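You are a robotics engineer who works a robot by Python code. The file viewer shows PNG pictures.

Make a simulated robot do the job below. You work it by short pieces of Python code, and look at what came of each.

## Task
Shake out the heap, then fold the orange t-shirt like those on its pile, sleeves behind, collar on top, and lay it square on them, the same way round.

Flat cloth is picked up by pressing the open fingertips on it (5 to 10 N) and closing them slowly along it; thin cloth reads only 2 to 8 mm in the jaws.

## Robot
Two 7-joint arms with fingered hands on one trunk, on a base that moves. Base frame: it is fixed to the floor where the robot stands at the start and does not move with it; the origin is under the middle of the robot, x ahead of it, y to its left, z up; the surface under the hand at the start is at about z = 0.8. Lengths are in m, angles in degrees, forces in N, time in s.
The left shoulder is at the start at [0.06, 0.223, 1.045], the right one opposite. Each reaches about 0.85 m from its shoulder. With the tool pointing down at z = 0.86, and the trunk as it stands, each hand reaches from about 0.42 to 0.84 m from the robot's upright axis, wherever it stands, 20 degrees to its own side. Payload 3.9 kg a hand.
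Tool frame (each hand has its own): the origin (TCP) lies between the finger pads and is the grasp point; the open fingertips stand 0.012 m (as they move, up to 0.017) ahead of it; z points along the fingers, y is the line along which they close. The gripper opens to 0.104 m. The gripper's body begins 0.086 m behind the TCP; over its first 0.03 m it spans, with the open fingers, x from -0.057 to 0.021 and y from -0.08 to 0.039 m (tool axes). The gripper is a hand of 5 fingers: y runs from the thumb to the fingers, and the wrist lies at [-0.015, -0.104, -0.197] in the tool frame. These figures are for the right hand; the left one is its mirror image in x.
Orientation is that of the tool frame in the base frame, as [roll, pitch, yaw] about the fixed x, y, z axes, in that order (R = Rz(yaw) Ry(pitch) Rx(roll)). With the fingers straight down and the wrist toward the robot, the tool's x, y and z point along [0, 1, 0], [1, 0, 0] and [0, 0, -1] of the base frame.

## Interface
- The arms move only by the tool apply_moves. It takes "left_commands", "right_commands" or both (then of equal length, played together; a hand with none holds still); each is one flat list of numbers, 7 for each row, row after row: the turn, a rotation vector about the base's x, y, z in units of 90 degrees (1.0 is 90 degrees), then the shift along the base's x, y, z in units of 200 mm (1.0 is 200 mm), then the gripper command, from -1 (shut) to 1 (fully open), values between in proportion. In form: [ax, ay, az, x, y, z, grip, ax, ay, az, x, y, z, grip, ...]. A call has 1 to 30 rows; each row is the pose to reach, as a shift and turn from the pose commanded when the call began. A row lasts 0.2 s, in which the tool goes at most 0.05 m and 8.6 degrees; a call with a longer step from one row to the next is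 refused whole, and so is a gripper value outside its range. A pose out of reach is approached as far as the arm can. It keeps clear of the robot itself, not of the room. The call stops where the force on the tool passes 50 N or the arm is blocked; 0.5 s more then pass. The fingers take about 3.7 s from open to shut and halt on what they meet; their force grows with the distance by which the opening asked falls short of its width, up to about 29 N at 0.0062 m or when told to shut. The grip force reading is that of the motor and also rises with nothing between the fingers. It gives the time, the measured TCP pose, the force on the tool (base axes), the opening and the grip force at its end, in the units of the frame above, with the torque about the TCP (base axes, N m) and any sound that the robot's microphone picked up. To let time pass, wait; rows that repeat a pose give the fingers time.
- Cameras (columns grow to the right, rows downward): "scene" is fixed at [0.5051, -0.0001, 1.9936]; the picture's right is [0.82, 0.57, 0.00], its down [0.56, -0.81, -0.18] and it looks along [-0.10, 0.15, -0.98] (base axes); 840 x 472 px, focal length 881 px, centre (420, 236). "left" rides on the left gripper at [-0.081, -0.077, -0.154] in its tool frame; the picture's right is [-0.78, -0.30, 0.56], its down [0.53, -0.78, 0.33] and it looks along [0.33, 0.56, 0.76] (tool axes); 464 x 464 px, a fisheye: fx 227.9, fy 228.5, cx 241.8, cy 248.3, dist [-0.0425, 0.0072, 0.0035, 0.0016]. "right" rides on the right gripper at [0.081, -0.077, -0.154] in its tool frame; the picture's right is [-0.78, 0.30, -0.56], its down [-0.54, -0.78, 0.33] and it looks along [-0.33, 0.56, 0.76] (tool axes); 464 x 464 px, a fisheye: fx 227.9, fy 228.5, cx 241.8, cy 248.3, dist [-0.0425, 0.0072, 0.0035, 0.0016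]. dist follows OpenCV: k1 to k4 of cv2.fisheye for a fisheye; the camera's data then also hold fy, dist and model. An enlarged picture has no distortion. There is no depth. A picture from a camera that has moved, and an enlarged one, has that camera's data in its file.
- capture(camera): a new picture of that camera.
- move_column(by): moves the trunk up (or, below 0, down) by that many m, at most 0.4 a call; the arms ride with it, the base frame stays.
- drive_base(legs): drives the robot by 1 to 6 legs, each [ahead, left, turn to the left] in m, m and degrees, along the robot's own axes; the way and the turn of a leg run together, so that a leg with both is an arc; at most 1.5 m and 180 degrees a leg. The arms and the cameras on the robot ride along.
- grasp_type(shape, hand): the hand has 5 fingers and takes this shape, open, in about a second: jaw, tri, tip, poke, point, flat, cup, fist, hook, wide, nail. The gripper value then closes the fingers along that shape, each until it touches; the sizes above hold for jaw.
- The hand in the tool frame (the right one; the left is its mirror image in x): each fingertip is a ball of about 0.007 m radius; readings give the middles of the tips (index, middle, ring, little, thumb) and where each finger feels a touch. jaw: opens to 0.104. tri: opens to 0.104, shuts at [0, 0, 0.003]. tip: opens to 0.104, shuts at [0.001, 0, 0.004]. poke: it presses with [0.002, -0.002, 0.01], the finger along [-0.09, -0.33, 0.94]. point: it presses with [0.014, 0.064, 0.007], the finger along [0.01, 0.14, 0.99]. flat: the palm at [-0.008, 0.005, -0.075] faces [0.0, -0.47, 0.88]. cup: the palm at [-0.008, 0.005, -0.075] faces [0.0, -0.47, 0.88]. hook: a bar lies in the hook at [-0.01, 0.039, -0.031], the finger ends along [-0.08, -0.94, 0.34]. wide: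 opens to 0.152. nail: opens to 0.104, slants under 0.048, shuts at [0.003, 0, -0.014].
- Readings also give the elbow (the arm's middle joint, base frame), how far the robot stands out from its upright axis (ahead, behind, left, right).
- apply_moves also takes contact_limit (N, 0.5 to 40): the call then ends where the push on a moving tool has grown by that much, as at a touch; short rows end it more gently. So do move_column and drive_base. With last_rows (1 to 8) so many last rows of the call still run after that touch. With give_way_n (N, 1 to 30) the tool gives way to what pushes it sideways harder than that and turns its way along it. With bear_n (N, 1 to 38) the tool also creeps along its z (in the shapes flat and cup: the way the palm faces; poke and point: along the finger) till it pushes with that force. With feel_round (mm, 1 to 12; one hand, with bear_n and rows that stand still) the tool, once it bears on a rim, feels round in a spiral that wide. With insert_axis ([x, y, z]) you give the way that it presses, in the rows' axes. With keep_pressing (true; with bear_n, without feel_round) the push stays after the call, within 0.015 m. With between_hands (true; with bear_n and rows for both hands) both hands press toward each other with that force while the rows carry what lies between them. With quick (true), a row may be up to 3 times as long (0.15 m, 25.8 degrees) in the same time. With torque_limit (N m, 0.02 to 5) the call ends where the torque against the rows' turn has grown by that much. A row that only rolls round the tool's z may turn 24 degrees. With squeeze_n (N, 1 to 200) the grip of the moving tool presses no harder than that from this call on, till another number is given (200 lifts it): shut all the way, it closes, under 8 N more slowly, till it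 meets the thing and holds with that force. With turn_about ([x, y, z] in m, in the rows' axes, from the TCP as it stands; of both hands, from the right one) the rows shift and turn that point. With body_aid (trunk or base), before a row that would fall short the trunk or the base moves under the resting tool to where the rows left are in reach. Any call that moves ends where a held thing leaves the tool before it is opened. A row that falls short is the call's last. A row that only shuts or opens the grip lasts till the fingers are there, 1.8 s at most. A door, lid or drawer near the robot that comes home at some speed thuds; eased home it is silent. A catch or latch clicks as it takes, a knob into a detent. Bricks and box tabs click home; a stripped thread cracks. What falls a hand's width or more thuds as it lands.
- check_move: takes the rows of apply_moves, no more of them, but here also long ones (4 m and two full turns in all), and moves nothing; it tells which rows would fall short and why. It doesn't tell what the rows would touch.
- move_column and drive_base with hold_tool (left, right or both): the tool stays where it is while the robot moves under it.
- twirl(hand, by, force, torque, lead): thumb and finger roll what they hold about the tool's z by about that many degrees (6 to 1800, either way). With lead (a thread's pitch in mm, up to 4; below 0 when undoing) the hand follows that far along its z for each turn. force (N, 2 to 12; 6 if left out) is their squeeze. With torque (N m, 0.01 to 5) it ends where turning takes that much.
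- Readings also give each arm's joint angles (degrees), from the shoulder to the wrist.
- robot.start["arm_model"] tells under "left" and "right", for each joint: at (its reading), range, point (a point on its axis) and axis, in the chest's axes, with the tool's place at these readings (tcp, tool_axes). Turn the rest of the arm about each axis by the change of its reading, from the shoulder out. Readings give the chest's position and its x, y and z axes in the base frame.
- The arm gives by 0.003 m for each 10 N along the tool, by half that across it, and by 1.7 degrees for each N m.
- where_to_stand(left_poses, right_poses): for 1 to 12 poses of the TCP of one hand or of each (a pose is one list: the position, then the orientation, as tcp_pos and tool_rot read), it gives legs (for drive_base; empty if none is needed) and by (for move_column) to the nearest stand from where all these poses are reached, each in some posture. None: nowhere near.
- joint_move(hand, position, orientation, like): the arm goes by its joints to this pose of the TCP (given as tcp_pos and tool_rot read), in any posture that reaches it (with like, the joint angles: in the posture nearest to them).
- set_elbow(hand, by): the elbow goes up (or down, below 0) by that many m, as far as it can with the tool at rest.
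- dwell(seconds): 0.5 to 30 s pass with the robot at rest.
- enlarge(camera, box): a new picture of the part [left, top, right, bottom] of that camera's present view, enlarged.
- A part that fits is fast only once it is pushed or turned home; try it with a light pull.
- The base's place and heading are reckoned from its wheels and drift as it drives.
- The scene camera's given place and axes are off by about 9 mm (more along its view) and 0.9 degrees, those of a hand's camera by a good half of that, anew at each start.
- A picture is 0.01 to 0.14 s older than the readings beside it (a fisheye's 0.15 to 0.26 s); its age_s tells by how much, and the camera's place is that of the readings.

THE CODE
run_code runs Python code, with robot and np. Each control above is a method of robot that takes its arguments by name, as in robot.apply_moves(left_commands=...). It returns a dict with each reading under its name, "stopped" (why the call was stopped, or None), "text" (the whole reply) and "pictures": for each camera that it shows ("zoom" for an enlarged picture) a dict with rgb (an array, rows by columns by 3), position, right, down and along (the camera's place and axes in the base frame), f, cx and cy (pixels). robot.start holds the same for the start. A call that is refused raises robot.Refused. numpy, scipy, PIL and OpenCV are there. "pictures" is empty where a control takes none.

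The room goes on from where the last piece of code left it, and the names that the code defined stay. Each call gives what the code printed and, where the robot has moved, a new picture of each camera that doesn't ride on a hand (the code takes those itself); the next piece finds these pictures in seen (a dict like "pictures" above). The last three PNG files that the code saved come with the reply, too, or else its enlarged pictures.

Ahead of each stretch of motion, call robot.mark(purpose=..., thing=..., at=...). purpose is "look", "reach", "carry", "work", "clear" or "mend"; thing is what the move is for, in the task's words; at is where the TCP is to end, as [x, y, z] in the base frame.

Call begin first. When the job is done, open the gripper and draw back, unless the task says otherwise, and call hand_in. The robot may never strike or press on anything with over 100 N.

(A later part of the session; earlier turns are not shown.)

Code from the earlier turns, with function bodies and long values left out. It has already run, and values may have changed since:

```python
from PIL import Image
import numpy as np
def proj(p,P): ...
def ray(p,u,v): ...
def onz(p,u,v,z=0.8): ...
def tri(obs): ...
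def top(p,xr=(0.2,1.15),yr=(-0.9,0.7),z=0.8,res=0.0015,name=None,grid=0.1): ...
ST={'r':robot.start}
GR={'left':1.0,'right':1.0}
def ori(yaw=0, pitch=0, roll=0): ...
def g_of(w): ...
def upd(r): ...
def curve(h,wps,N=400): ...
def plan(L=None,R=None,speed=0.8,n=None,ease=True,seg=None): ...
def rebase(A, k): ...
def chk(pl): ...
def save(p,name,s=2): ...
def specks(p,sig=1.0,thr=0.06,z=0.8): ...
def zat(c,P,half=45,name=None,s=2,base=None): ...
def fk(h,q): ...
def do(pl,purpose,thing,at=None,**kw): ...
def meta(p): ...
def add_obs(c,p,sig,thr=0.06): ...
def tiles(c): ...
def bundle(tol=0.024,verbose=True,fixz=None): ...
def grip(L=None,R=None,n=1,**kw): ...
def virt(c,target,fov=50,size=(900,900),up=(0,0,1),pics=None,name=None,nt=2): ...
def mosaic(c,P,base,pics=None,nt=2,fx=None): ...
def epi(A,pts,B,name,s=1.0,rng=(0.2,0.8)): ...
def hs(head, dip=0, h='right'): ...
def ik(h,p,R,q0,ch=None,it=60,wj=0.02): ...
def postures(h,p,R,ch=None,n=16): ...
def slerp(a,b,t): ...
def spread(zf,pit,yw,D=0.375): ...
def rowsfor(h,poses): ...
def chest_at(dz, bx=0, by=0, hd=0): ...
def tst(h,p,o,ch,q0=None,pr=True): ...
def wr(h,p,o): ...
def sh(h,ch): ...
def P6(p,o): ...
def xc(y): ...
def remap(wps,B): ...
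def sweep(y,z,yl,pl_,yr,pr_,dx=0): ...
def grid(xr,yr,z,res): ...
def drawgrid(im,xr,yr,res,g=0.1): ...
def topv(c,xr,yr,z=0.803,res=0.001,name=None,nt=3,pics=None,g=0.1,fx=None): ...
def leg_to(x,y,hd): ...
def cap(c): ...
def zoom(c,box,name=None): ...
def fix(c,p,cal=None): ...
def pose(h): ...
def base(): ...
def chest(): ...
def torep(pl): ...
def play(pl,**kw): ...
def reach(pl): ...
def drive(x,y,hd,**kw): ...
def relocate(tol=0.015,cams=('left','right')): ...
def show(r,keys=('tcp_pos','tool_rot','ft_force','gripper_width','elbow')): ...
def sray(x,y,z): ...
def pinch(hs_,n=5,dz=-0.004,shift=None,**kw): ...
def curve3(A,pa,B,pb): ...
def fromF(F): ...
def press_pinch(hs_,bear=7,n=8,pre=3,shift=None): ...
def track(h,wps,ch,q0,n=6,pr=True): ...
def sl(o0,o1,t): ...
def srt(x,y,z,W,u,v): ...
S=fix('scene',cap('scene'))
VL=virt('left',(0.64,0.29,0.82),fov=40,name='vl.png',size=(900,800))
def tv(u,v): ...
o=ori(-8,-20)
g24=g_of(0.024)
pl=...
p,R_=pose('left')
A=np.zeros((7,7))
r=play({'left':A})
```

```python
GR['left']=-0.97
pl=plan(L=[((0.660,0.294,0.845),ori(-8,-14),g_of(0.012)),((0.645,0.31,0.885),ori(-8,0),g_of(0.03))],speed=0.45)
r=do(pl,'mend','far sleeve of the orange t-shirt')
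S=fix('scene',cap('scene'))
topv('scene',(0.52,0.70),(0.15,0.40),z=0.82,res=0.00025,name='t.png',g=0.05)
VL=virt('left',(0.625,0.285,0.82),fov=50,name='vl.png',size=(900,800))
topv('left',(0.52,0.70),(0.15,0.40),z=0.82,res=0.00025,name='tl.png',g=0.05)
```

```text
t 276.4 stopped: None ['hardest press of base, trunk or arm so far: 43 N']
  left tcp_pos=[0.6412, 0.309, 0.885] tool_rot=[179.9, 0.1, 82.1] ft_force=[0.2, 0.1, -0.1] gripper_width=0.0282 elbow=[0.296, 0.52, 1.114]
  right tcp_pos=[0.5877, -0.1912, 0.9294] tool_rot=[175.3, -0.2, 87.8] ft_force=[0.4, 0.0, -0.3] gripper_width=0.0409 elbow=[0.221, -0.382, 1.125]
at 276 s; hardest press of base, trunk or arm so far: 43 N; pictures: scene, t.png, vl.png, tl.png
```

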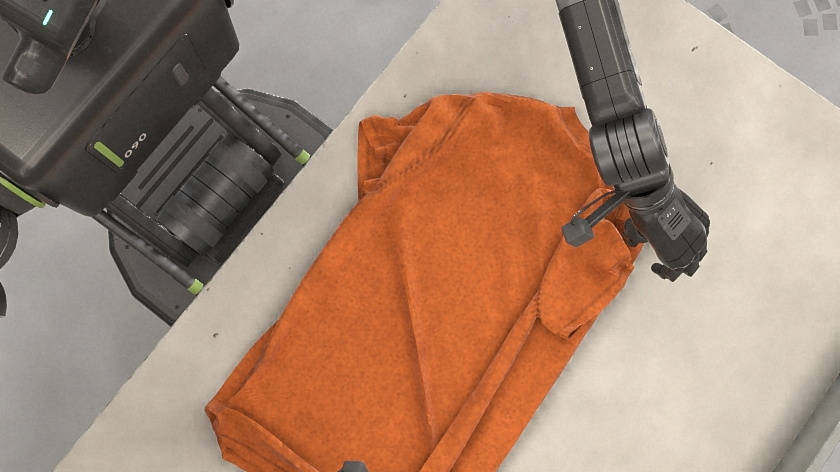

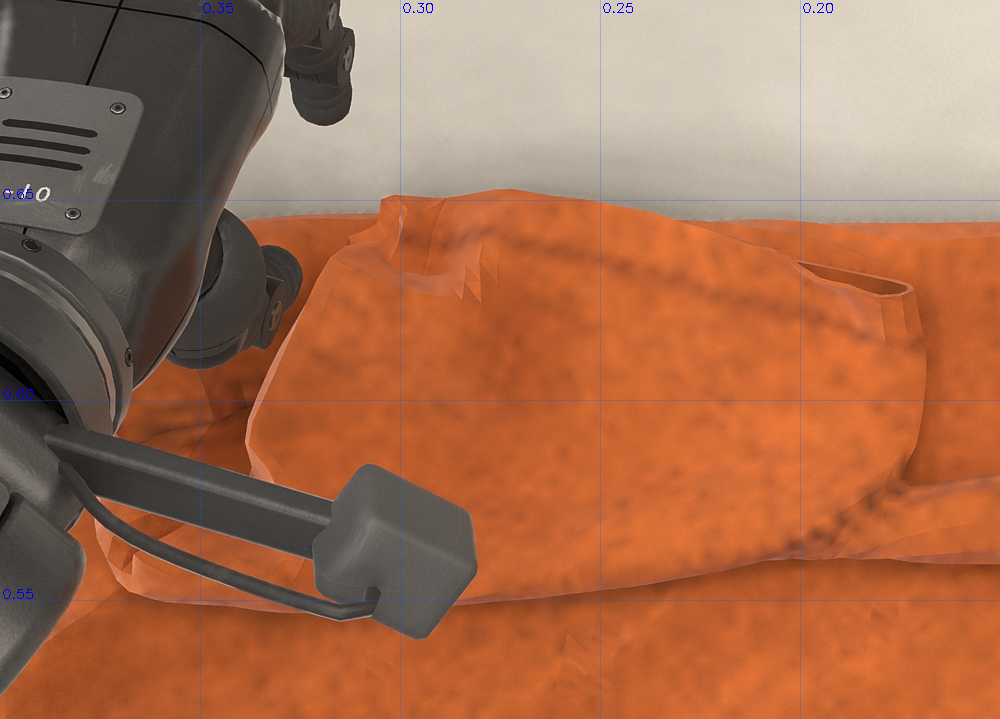

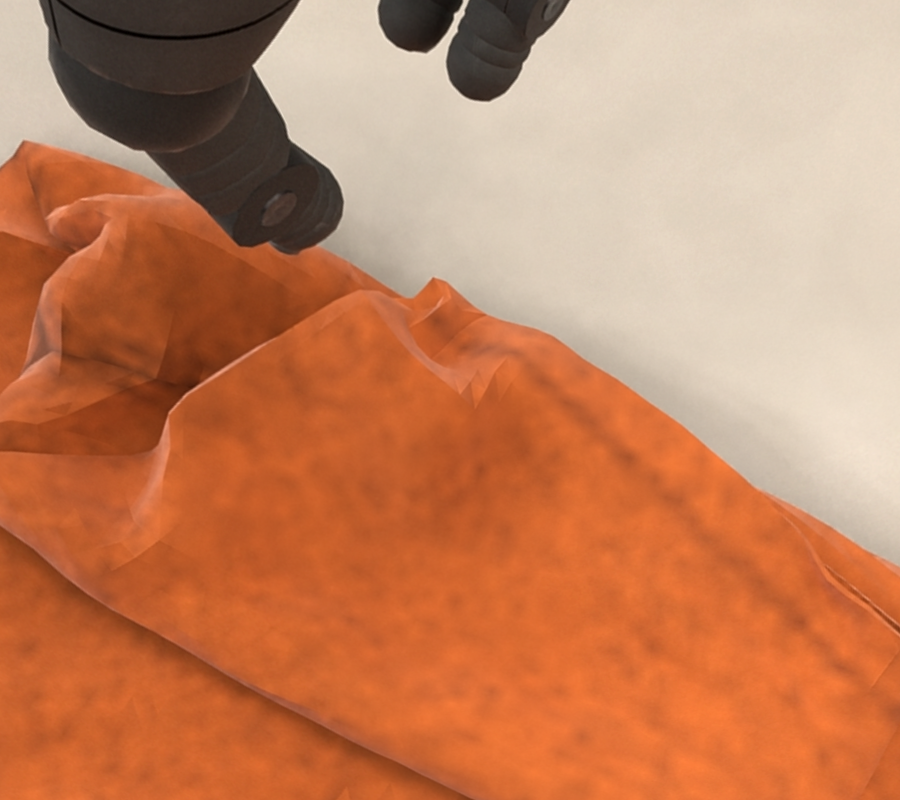

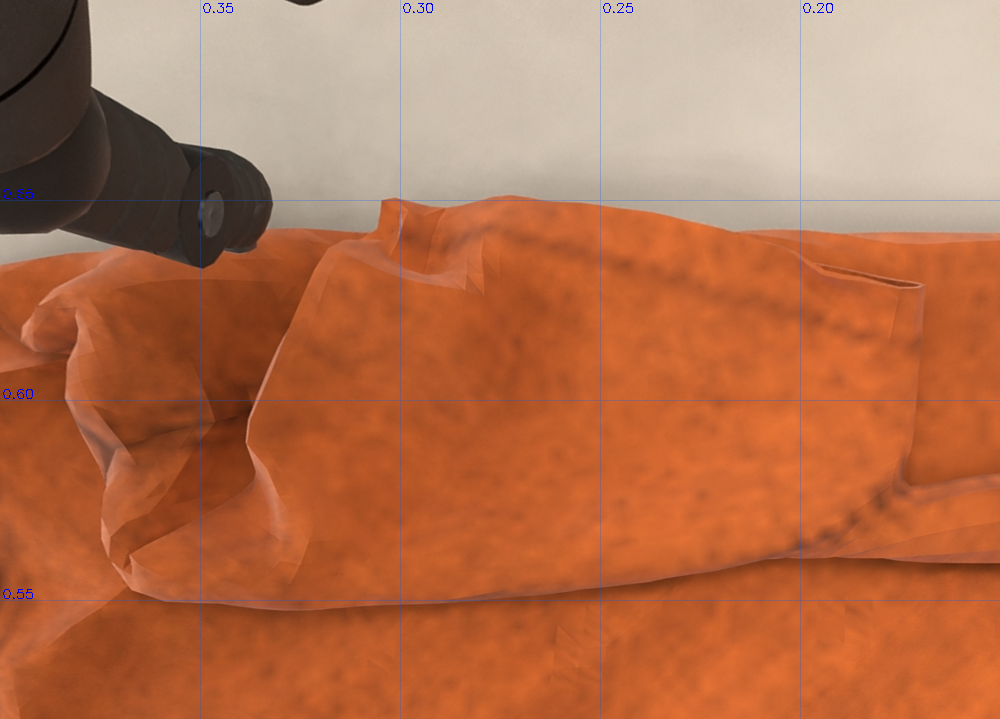

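```python
qL=np.array(ST['r']['left_joint angles']); qR=np.array(ST['r']['right_joint angles'])
for B,dzc in [((-0.08,0.08,-3.5),0.184),((-0.12,0.08,-3.5),0.184),((-0.12,0.08,-3.5),0.12)]:
    ch=chest_at(dzc,*B); print(B,dzc)
    track('left',[((0.57,0.29,1.0),ori(-8,0)),((0.26,0.27,0.9),ori(-15,0)),((0.254,0.27,0.815),ori(-15,0)),((0.39,0.27,1.0),ori(-10,0)),((0.58,0.27,0.835),ori(-5,-5))],ch,qL)
    track('right',[((0.52,-0.2,1.05),ori(0,0)),((0.30,-0.16,0.815),ori(0,0)),((0.38,-0.16,0.89),ori(0,-10)),((0.44,-0.16,0.83),ori(0,-35))],ch,qR)
topv('scene',(0.19,0.40),(0.13,0.43),z=0.81,res=0.0003,name='t.png',g=0.05)
topv('scene',(0.22,0.42),(-0.24,0.02),z=0.81,res=0.0003,name='t2.png',g=0.05)
```

```text
(-0.08, 0.08, -3.5) 0.184
  left [0.26 0.27 0.9 ] OK  [ 63.  70. -96. 140.  23. -63.  75.] 0.0 0.0 el [0.08 0.59 1.17] d 0.257
  left [0.25 0.27 0.82] OK  [ 44.  65. -90. 129.   8. -58.  77.] 0.0 0.0 el [0.07 0.58 1.12] d 0.307
  left [0.39 0.27 1.  ] OK  [ 71.  60. -74. 121.  51. -72.  57.] 0.0 0.0 el [0.14 0.56 1.18] d 0.345
  left [0.58 0.27 0.84] OK  [ 66.  27. -77.  53.  55. -49.  31.] 0.0 0.0 el [0.23 0.42 1.11] d 0.582
  right [ 0.3  -0.16  0.82] OK  [ 56.  58. -95. 119.  16. -59.  82.] 0.0 0.0 el [ 0.06 -0.42  1.13] d 0.356
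  right [ 0.38 -0.16  0.89] OK  [ 68.  51. -84. 105.  50. -66.  58.] 0.0 0.0 el [ 0.11 -0.4   1.15] d 0.415
  right [ 0.44 -0.16  0.83] OK  [ 69.  26. -83.  55.  75. -75.  26.] 0.0 0.0 el [ 0.2  -0.29  1.13] d 0.579
(-0.12, 0.08, -3.5) 0.184
  left [0.26 0.27 0.9 ] OK  [ 66.  67. -94. 133.  28. -60.  71.] 0.0 0.0 el [0.06 0.59 1.17] d 0.291
  left [0.25 0.27 0.82] OK  [ 48.  62. -89. 123.  14. -55.  73.] 0.0 0.0 el [0.05 0.57 1.12] d 0.335
  left [0.39 0.27 1.  ] OK  [ 73.  56. -75. 112.  52. -70.  53.] 0.0 0.0 el [0.11 0.55 1.18] d 0.385
  left [0.58 0.27 0.84] OK  [ 69.  16. -74.  30.  63. -45.  16.] 0.0 0.0 el [0.21 0.36 1.12] d 0.619
  right [ 0.3  -0.16  0.82] OK  [ 59.  54. -94. 112.  21. -56.  78.] 0.0 0.0 el [ 0.04 -0.41  1.12] d 0.388
  right [ 0.38 -0.16  0.89] OK  [ 70.  46. -84.  96.  53. -64.  53.] 0.0 0.0 el [ 0.09 -0.38  1.15] d 0.453
  right [ 0.44 -0.16  0.83] OK  [ 71.  15. -82.  32.  76. -74.  14.] 0.0 0.0 el [ 0.18 -0.23  1.13] d 0.617
(-0.12, 0.08, -3.5) 0.12
  left [0.26 0.27 0.9 ] OK  [ 80.  71. -93. 141.  40. -66.  69.] 0.0 0.0 el [0.06 0.59 1.14] d 0.251
  left [0.25 0.27 0.82] OK  [ 60.  68. -90. 134.  22. -61.  72.] 0.0 0.0 el [0.06 0.59 1.09] d 0.282
  left [0.39 0.27 1.  ] OK  [ 86.  58. -75. 116.  61. -76.  53.] 0.0 0.0 el [0.13 0.55 1.15] d 0.368
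  left [0.58 0.27 0.84] OK  [ 77.  27. -79.  51.  62. -54.  28.] 0.0 0.0 el [0.22 0.41 1.08] d 0.586
  right [ 0.3  -0.16  0.82] OK  [ 71.  59. -95. 122.  29. -63.  77.] 0.0 0.0 el [ 0.05 -0.43  1.09] d 0.34
  right [ 0.38 -0.16  0.89] OK  [ 81.  50. -85. 104.  59. -71.  55.] 0.0 0.0 el [ 0.1  -0.4   1.12] d 0.422
  right [ 0.44 -0.16  0.83] OK  [ 81.  24. -86.  52.  80. -80.  25.] 0.0 0.0 el [ 0.19 -0.28  1.1 ] d 0.585
at 276 s; hardest press of base, trunk or arm so far: 43 N; pictures: t.png, t2.png
```

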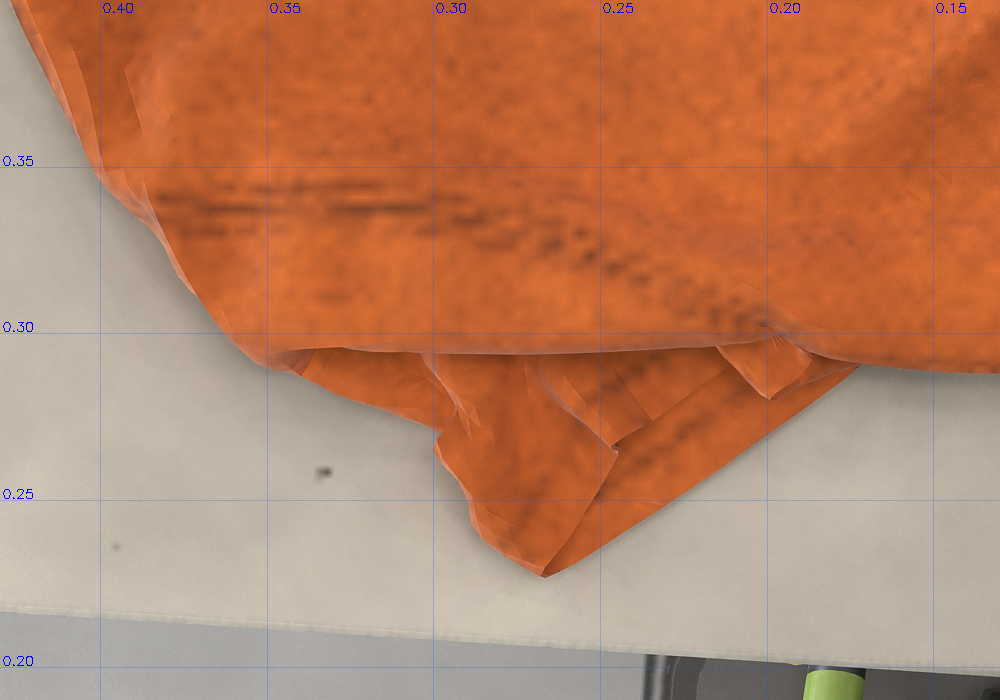

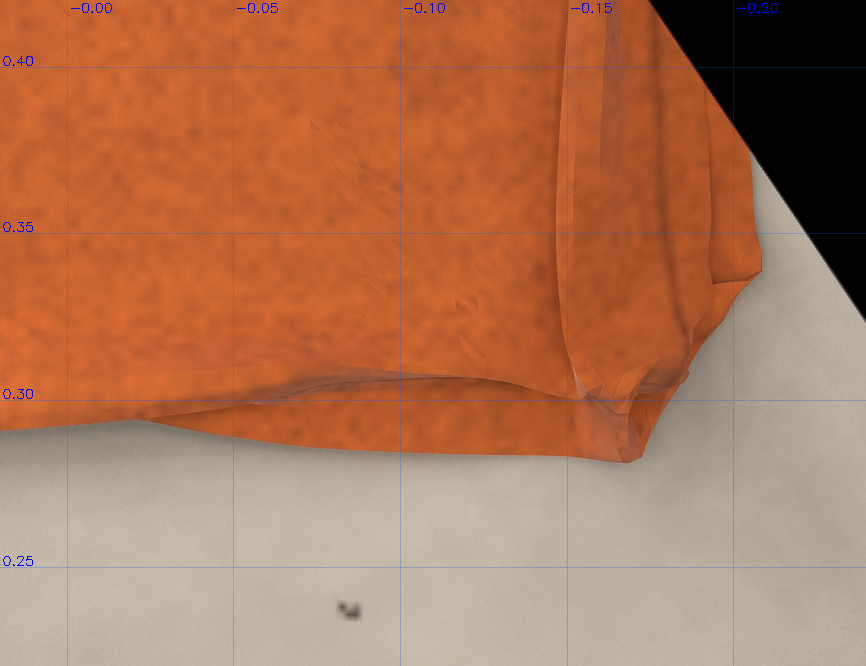

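```python
robot.mark(purpose='reach',thing='near side of the orange t-shirt',at=[0.254,0.27,0.87])
r=upd(robot.move_column(by=0.12)); show(r)
r=drive(-0.095,0.085,-3.5)
relocate()
g30=g_of(0.030)
pl=plan(L=[((0.36,0.285,0.93),ori(-10,0),g30),((0.253,0.269,0.865),ori(-10,0),g30)],
        R=[((0.37,-0.17,0.94),ori(0,0),g30),((0.297,-0.158,0.865),ori(0,0),g30)],speed=0.9)
print(reach(pl))
r=do(pl,'reach','near side of the orange t-shirt')
topv('left',(0.19,0.40),(0.13,0.43),z=0.81,res=0.0003,name='t.png',g=0.05)
topv('right',(0.22,0.42),(-0.24,0.02),z=0.81,res=0.0003,name='t2.png',g=0.05)
```

```text
t 278.5 stopped: None ['hardest press of base, trunk or arm so far: 43 N']
  left tcp_pos=[0.6414, 0.3087, 1.0032] tool_rot=[-179.8, 0.1, 81.9] ft_force=[-0.2, 0.1, 0.3] gripper_width=0.0282 elbow=[0.28, 0.486, 1.142]
  right tcp_pos=[0.5877, -0.191, 1.0486] tool_rot=[175.3, -0.2, 87.8] ft_force=[0.6, -0.4, -0.7] gripper_width=0.0409 elbow=[0.214, -0.349, 1.151]
t 280.2 stopped: None ['hardest press of base, trunk or arm so far: 43 N']
  left tcp_pos=[0.5535, 0.2968, 1.0046] tool_rot=[-179.9, 0.1, 82.2] ft_force=[-0.3, 0.1, 0.3] gripper_width=0.0282 elbow=[0.192, 0.472, 1.143]
  right tcp_pos=[0.5012, -0.2039, 1.0492] tool_rot=[175.2, -0.2, 87.9] ft_force=[0.5, -0.7, -0.5] gripper_width=0.0409 elbow=[0.128, -0.362, 1.152]
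[-0.1, 0.0823, -3.3]
matched 8 of 10 spread [0.47 1.08] shift mm [-0.  -1.5] deg -0.09 rms mm 1.52
(True, 'every row is in reach')
t 283.4 stopped: None ['hardest press of base, trunk or arm so far: 43 N']
  left tcp_pos=[0.2496, 0.2679, 0.865] tool_rot=[179.7, 0.1, 80.2] ft_force=[-0.3, 0.0, -0.1] gripper_width=0.0282 elbow=[0.032, 0.579, 1.09]
  right tcp_pos=[0.2932, -0.1585, 0.8656] tool_rot=[179.7, 0.1, 90.1] ft_force=[0.3, -0.6, -0.2] gripper_width=0.0322 elbow=[0.006, -0.415, 1.088]
at 283 s; hardest press of base, trunk or arm so far: 43 N; pictures: scene, t.png, t2.png
```

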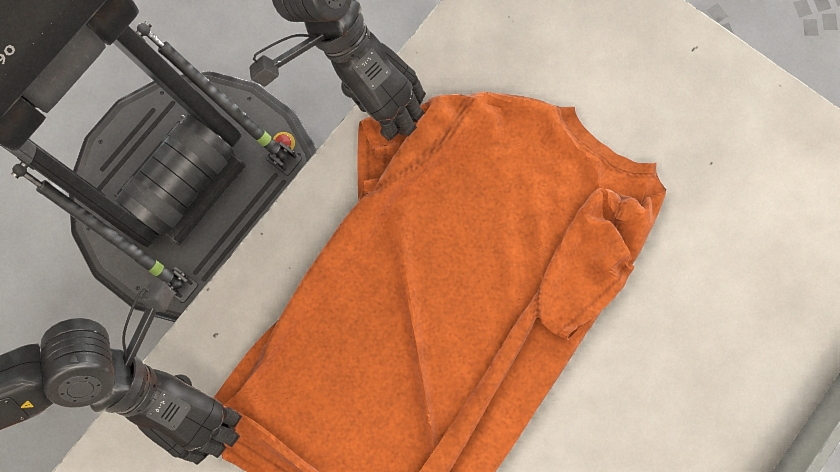

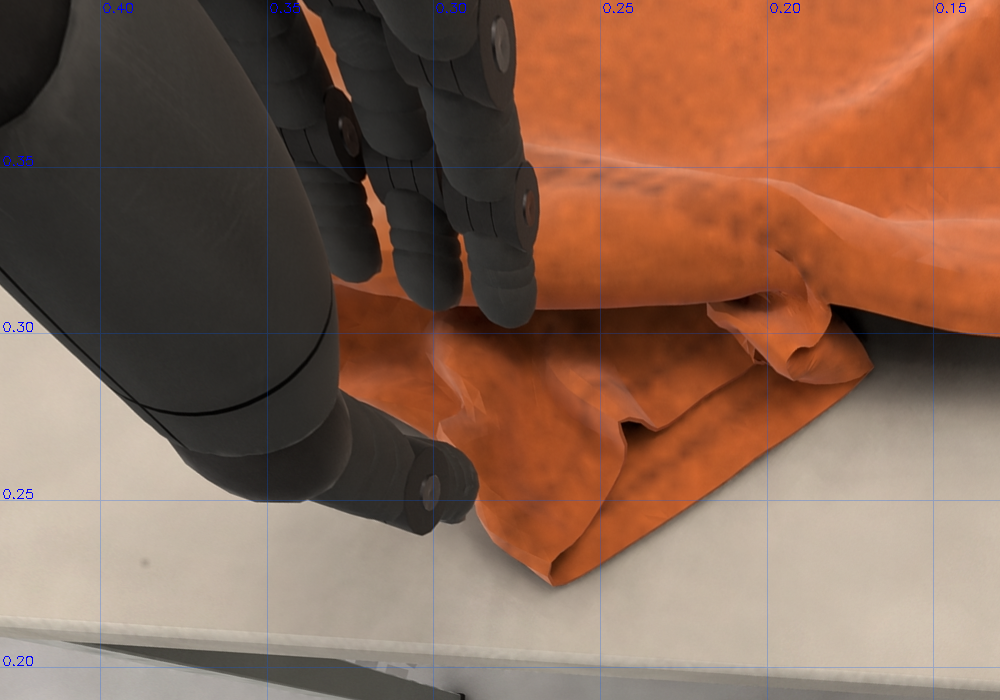

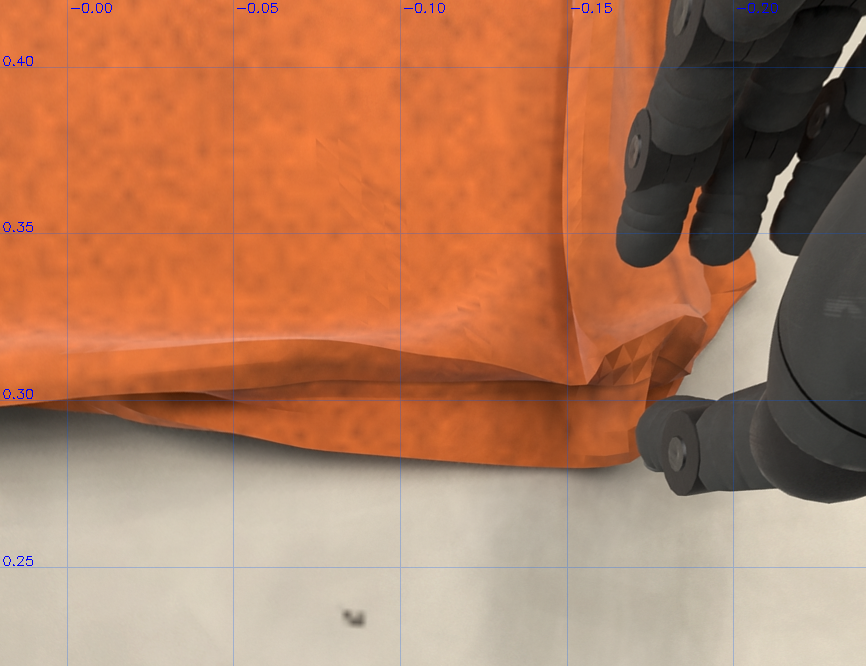

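```python
pl=plan(L=[((0.254,0.267,0.818),ori(-10,0),g30)],R=[((0.303,-0.154,0.819),ori(0,0),g30)],speed=0.5)
r=do(pl,'reach','near side of the orange t-shirt')
r=press_pinch(['left','right'],bear=6,n=7,shift={'left':(0.0,0,0),'right':(0.008,0,0)})
V=virt('left',pose('left')[0],fov=50,name='vl.png',size=(800,700))
V=virt('right',pose('right')[0],fov=50,name='vr.png',size=(800,700))
```

```text
t 284.9 stopped: None ['hardest press of base, trunk or arm so far: 43 N']
  left tcp_pos=[0.2494, 0.2664, 0.8179] tool_rot=[-179.6, 0.0, 80.2] ft_force=[-0.1, 0.2, 0.6] gripper_width=0.0282 elbow=[0.0291, 0.571, 1.073]
  right tcp_pos=[0.3014, -0.1548, 0.8193] tool_rot=[-179.6, 0.0, 90.0] ft_force=[-0.2, -0.2, -0.4] gripper_width=0.0322 elbow=[0.009, -0.401, 1.066]
t 287.6 stopped: None ['hardest press of base, trunk or arm so far: 43 N']
  left tcp_pos=[0.2494, 0.2656, 0.8115] tool_rot=[179.9, 0.1, 80.1] ft_force=[1.1, 0.5, 5.3] gripper_width=0.0056 elbow=[0.028, 0.569, 1.07]
  right tcp_pos=[0.3098, -0.1537, 0.8142] tool_rot=[179.9, -0.1, 90.1] ft_force=[-1.2, 0.7, 6.8] gripper_width=0.0068 elbow=[0.012, -0.397, 1.062]
left 29.5 None [[-0.0148, 0.0073, 0.0027], [0.0098, 0.0091, 0.0018], [0.028, 0.0061, -0.0005], [0.042, 0.008, -0.0123], [-0.001, 0.0045, -0.0026]]
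right 29.3 None [[0.0085, 0.0132, 0.0034], [-0.0116, 0.0078, 0.0012], [-0.0281, 0.0073, -0.0004], [-0.043, 0.0086, -0.0126], [0.0022, -0.0001, -0.0012]]
at 289 s; hardest press of base, trunk or arm so far: 43 N; pictures: scene, vl.png, vr.png
```

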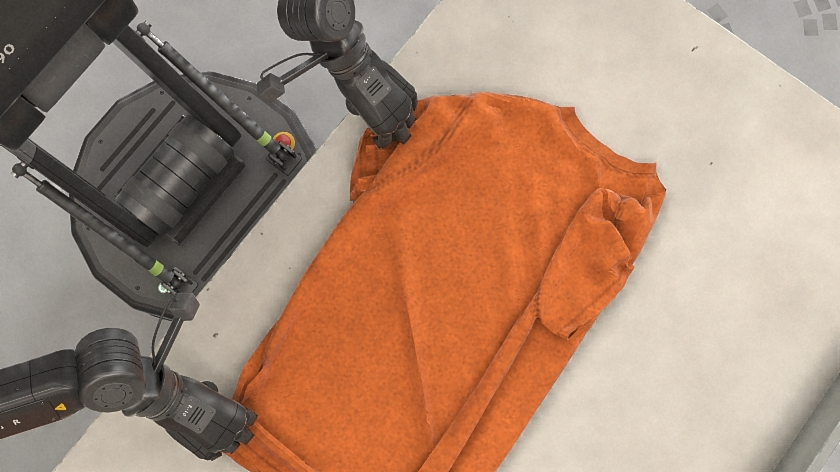

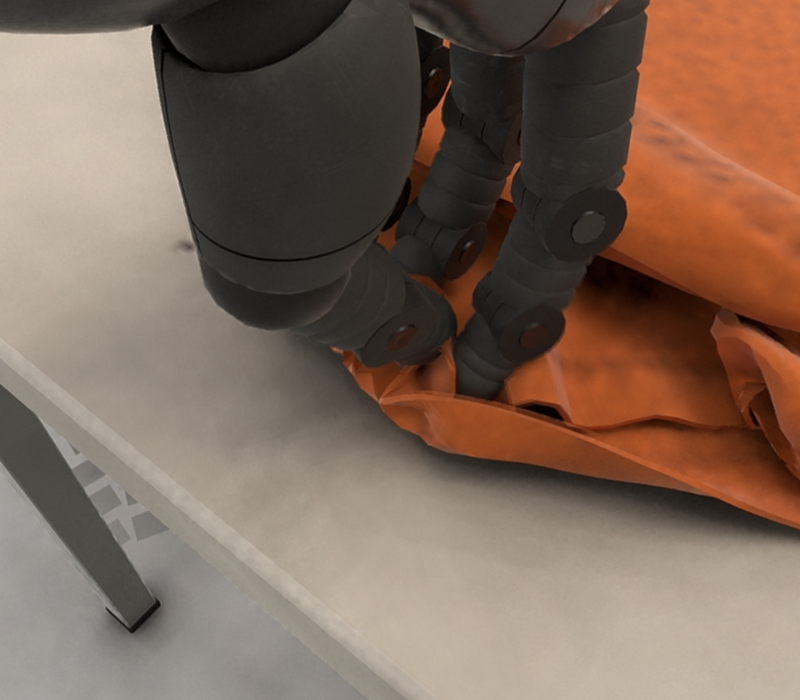

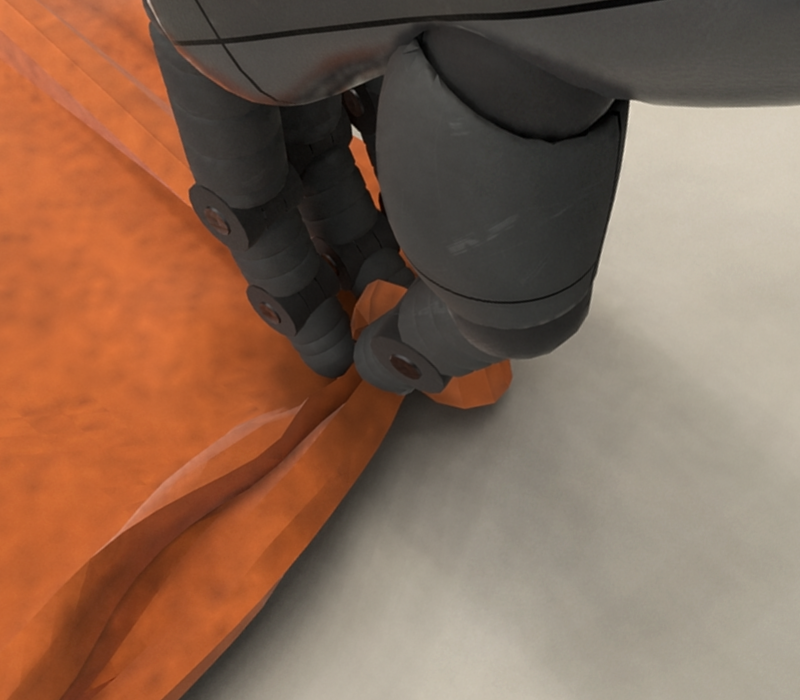

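```python
pl=plan(L=[((0.252,0.272,0.866),ori(-10,0)),((0.303,0.280,0.916),ori(-8,0)),((0.372,0.285,0.980),ori(-5,-3))],
        R=[((0.312,-0.155,0.820),ori(0,0)),((0.320,-0.158,0.833),ori(0,0)),((0.372,-0.162,0.881),ori(0,-10))],speed=0.55)
print(reach(pl))
r=do(pl,'work','near side of the orange t-shirt')
topv('scene',(0.22,0.70),(-0.22,0.48),z=0.805,res=0.0007,name='t.png',g=0.1)
V=virt('left',(0.40,0.24,0.87),fov=95,name='vl.png',size=(900,800))
V=virt('right',(0.40,-0.05,0.85),fov=95,name='vr.png',size=(900,700))
```

```text
(True, 'every row is in reach')
t 293.1 stopped: None ['hardest press of base, trunk or arm so far: 43 N']
  left tcp_pos=[0.3685, 0.2847, 0.9767] tool_rot=[-176.9, -0.1, 84.9] ft_force=[-0.5, 0.2, -0.2] gripper_width=0.0019 elbow=[0.107, 0.552, 1.121]
  right tcp_pos=[0.3682, -0.1635, 0.8758] tool_rot=[-169.7, 0.0, 90.2] ft_force=[0.2, 0.0, -0.6] gripper_width=0.0056 elbow=[0.072, -0.379, 1.088]
at 294 s; hardest press of base, trunk or arm so far: 43 N; pictures: scene, t.png, vl.png, vr.png
```

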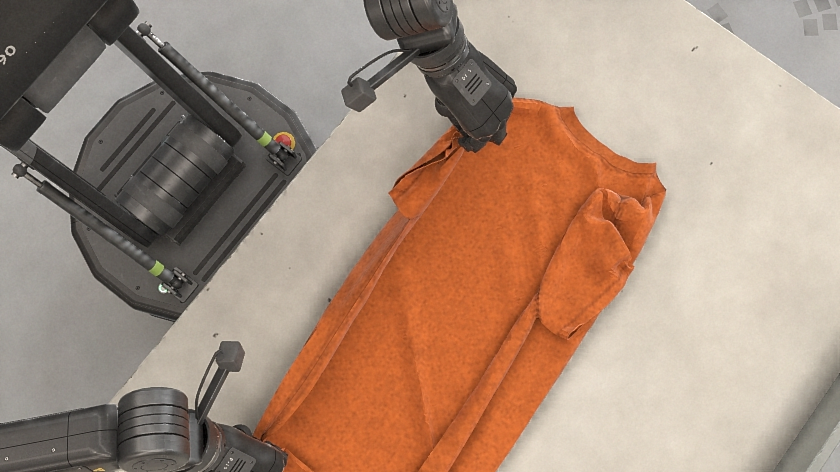

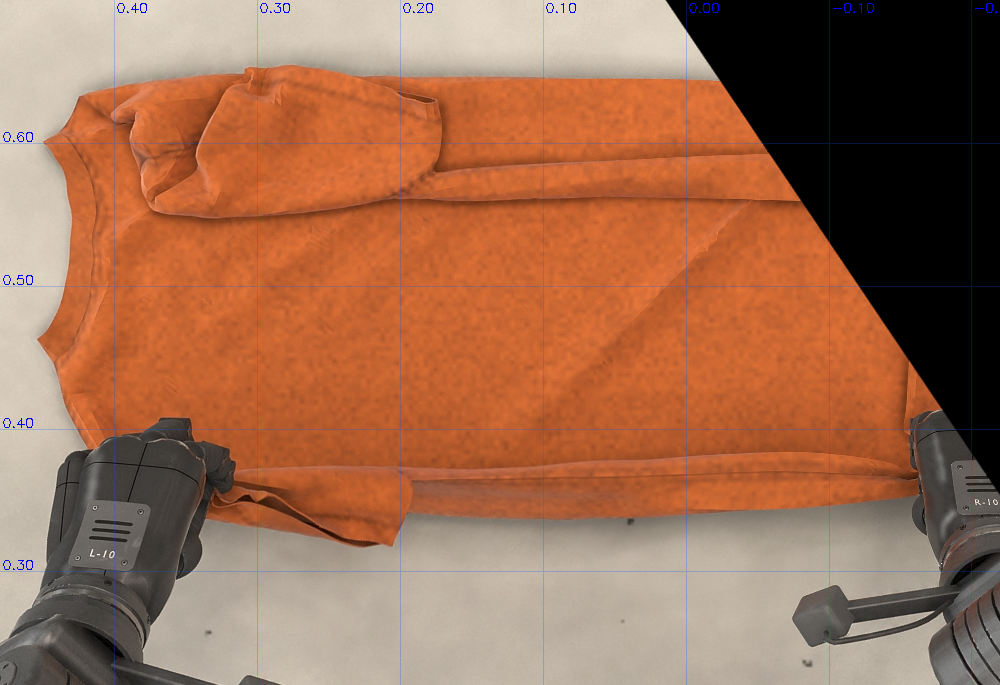

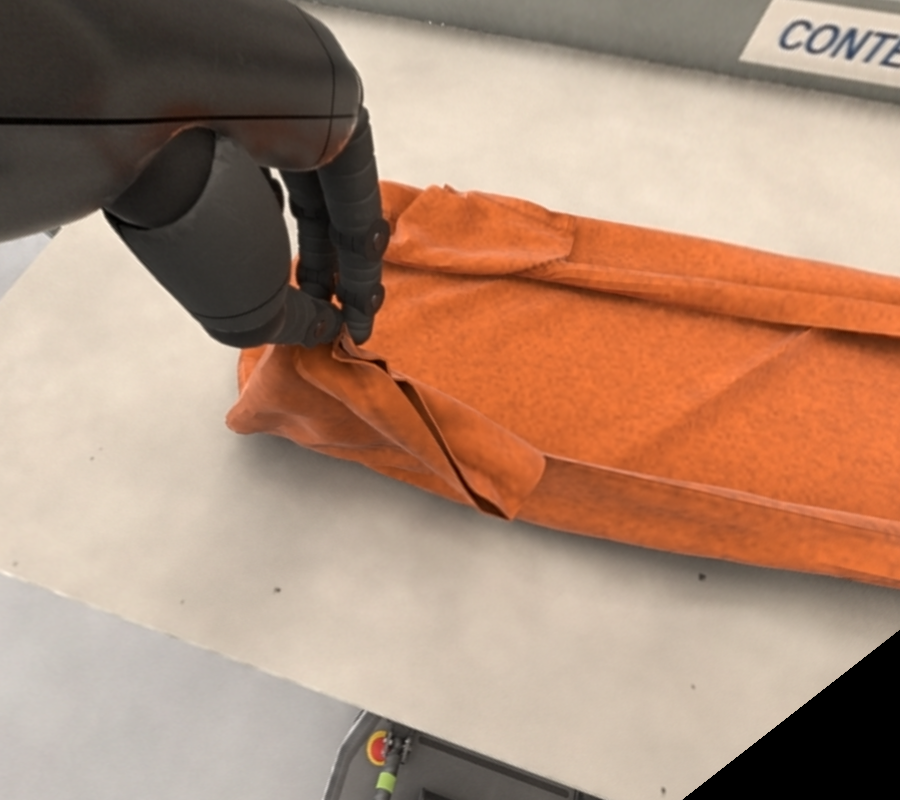

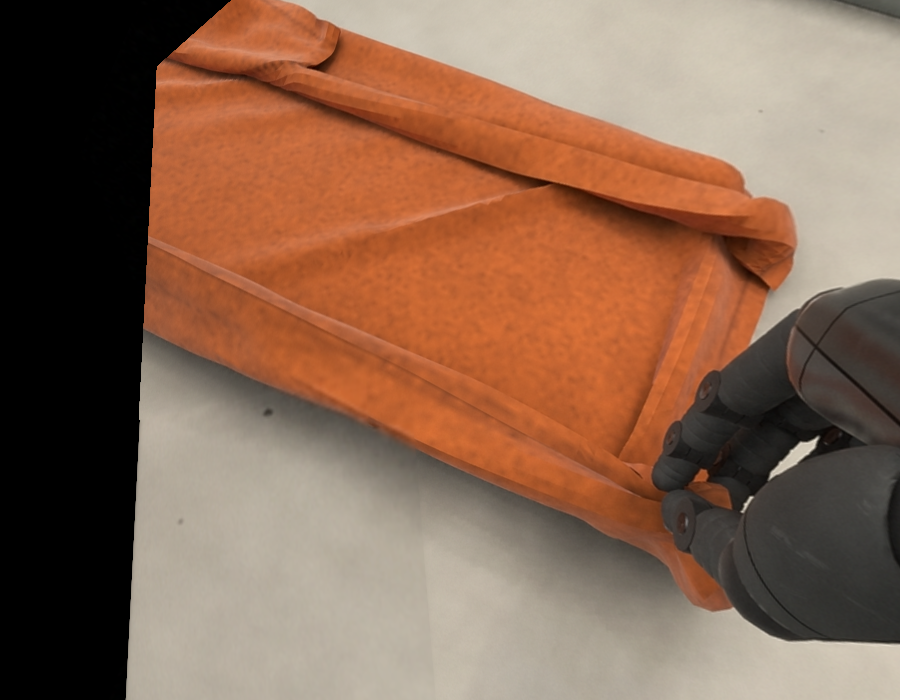

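```python
pl=plan(L=[((0.428,0.286,0.956),ori(-5,-8)),((0.487,0.287,0.905),ori(-4,-13)),((0.532,0.288,0.852),ori(-4,-15))],
        R=[((0.408,-0.164,0.868),ori(0,-22)),((0.430,-0.164,0.847),ori(0,-30)),((0.436,-0.164,0.838),ori(0,-32))],speed=0.5)
print(reach(pl))
r=do(pl,'work','near side of the orange t-shirt')
topv('scene',(0.22,0.70),(-0.22,0.48),z=0.805,res=0.0007,name='t.png',g=0.1)
V=virt('left',(0.46,0.27,0.82),fov=95,name='vl.png',size=(900,800),up=(1,0,0))
topv('right',(0.30,0.70),(-0.26,0.12),z=0.81,res=0.0005,name='tr.png',g=0.05)
```

```text
(True, 'every row is in reach')
t 296.8 stopped: None ['hardest press of base, trunk or arm so far: 43 N']
  left tcp_pos=[0.5276, 0.288, 0.853] tool_rot=[-165.0, 0.1, 86.3] ft_force=[-0.3, -0.2, 0.5] gripper_width=0.0015 elbow=[0.197, 0.422, 1.093]
  right tcp_pos=[0.4331, -0.1639, 0.8387] tool_rot=[-148.1, -0.2, 90.2] ft_force=[0.0, -0.3, -0.6] gripper_width=0.0056 elbow=[0.162, -0.28, 1.094]
at 297 s; hardest press of base, trunk or arm so far: 43 N; pictures: scene, t.png, vl.png, tr.png
```

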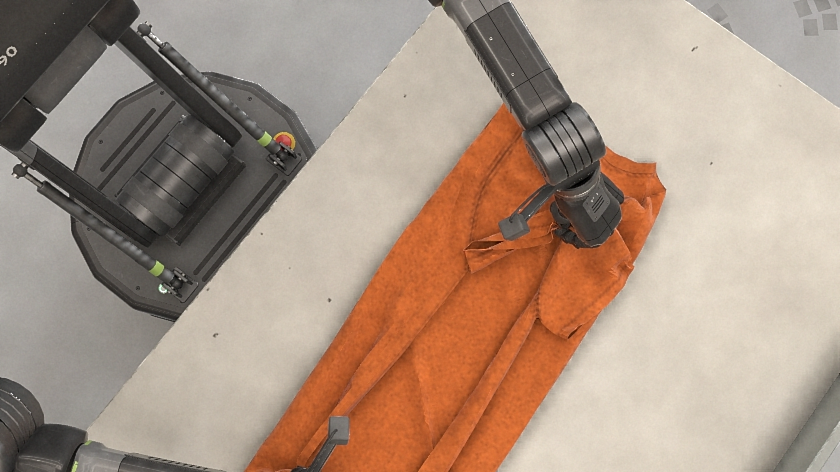

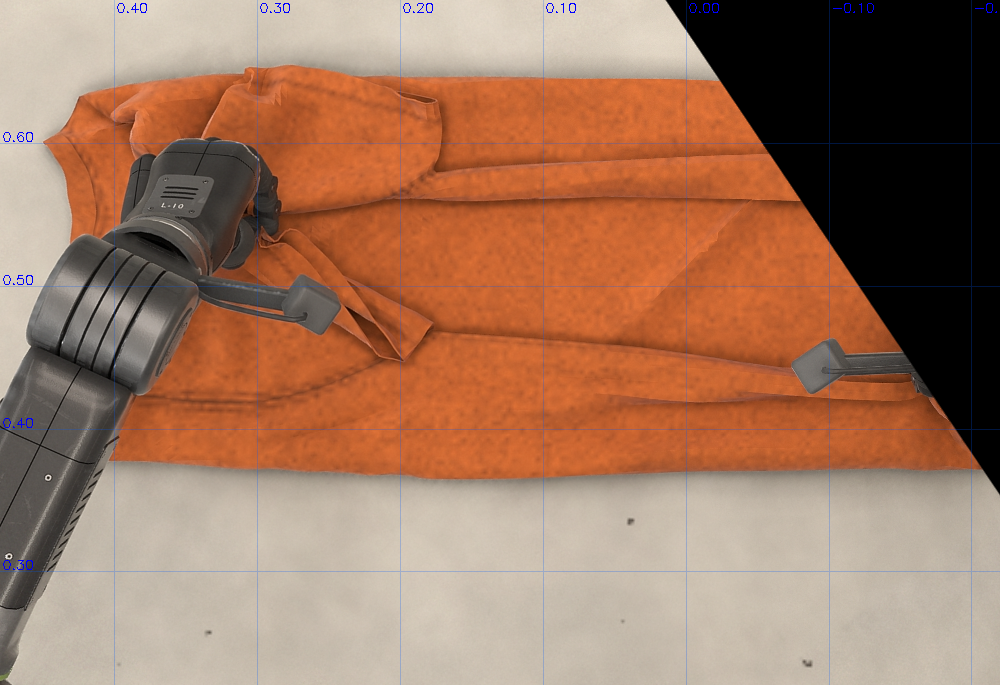

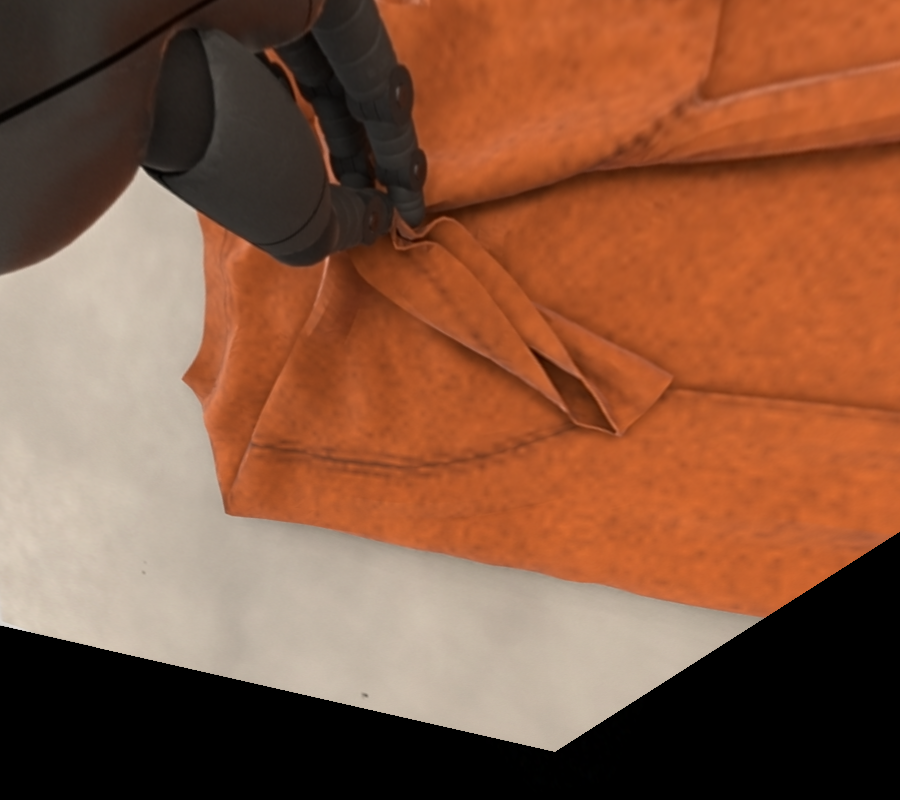

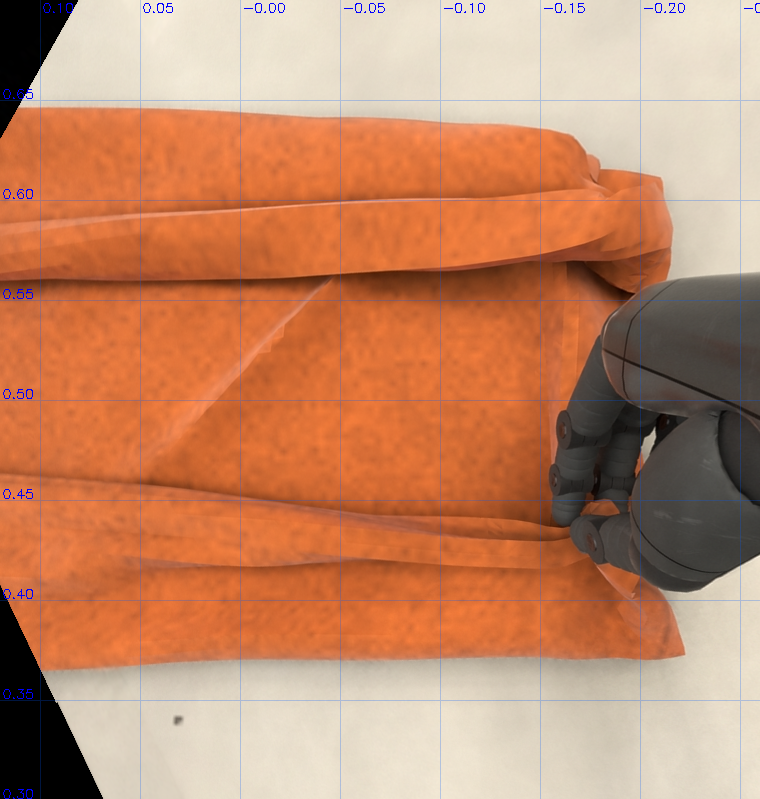

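```python
pl=plan(L=[((0.555,0.292,0.850),ori(-4,-6)),((0.574,0.294,0.840),ori(-4,2))],
        R=[((0.456,-0.165,0.838),ori(0,-27)),((0.470,-0.165,0.830),ori(0,-22))],speed=0.35)
print(reach(pl))
r=do(pl,'work','near side of the orange t-shirt')
topv('scene',(0.22,0.70),(-0.22,0.48),z=0.805,res=0.0007,name='t.png',g=0.1)
topv('left',(0.33,0.70),(0.10,0.50),z=0.81,res=0.0005,name='tl.png',g=0.05)
topv('right',(0.30,0.70),(-0.26,0.12),z=0.81,res=0.0005,name='tr.png',g=0.05)
```

```text
(True, 'every row is in reach')
t 299.4 stopped: None ['hardest press of base, trunk or arm so far: 43 N']
  left tcp_pos=[0.5697, 0.2939, 0.8394] tool_rot=[178.1, -0.2, 86.1] ft_force=[-0.1, -0.2, 0.1] gripper_width=0.0015 elbow=[0.182, 0.435, 1.076]
  right tcp_pos=[0.4671, -0.1649, 0.8302] tool_rot=[-157.7, 0.1, 90.3] ft_force=[-0.2, 0.4, -0.3] gripper_width=0.0056 elbow=[0.16, -0.281, 1.092]
at 300 s; hardest press of base, trunk or arm so far: 43 N; pictures: scene, t.png, tl.png, tr.png
```

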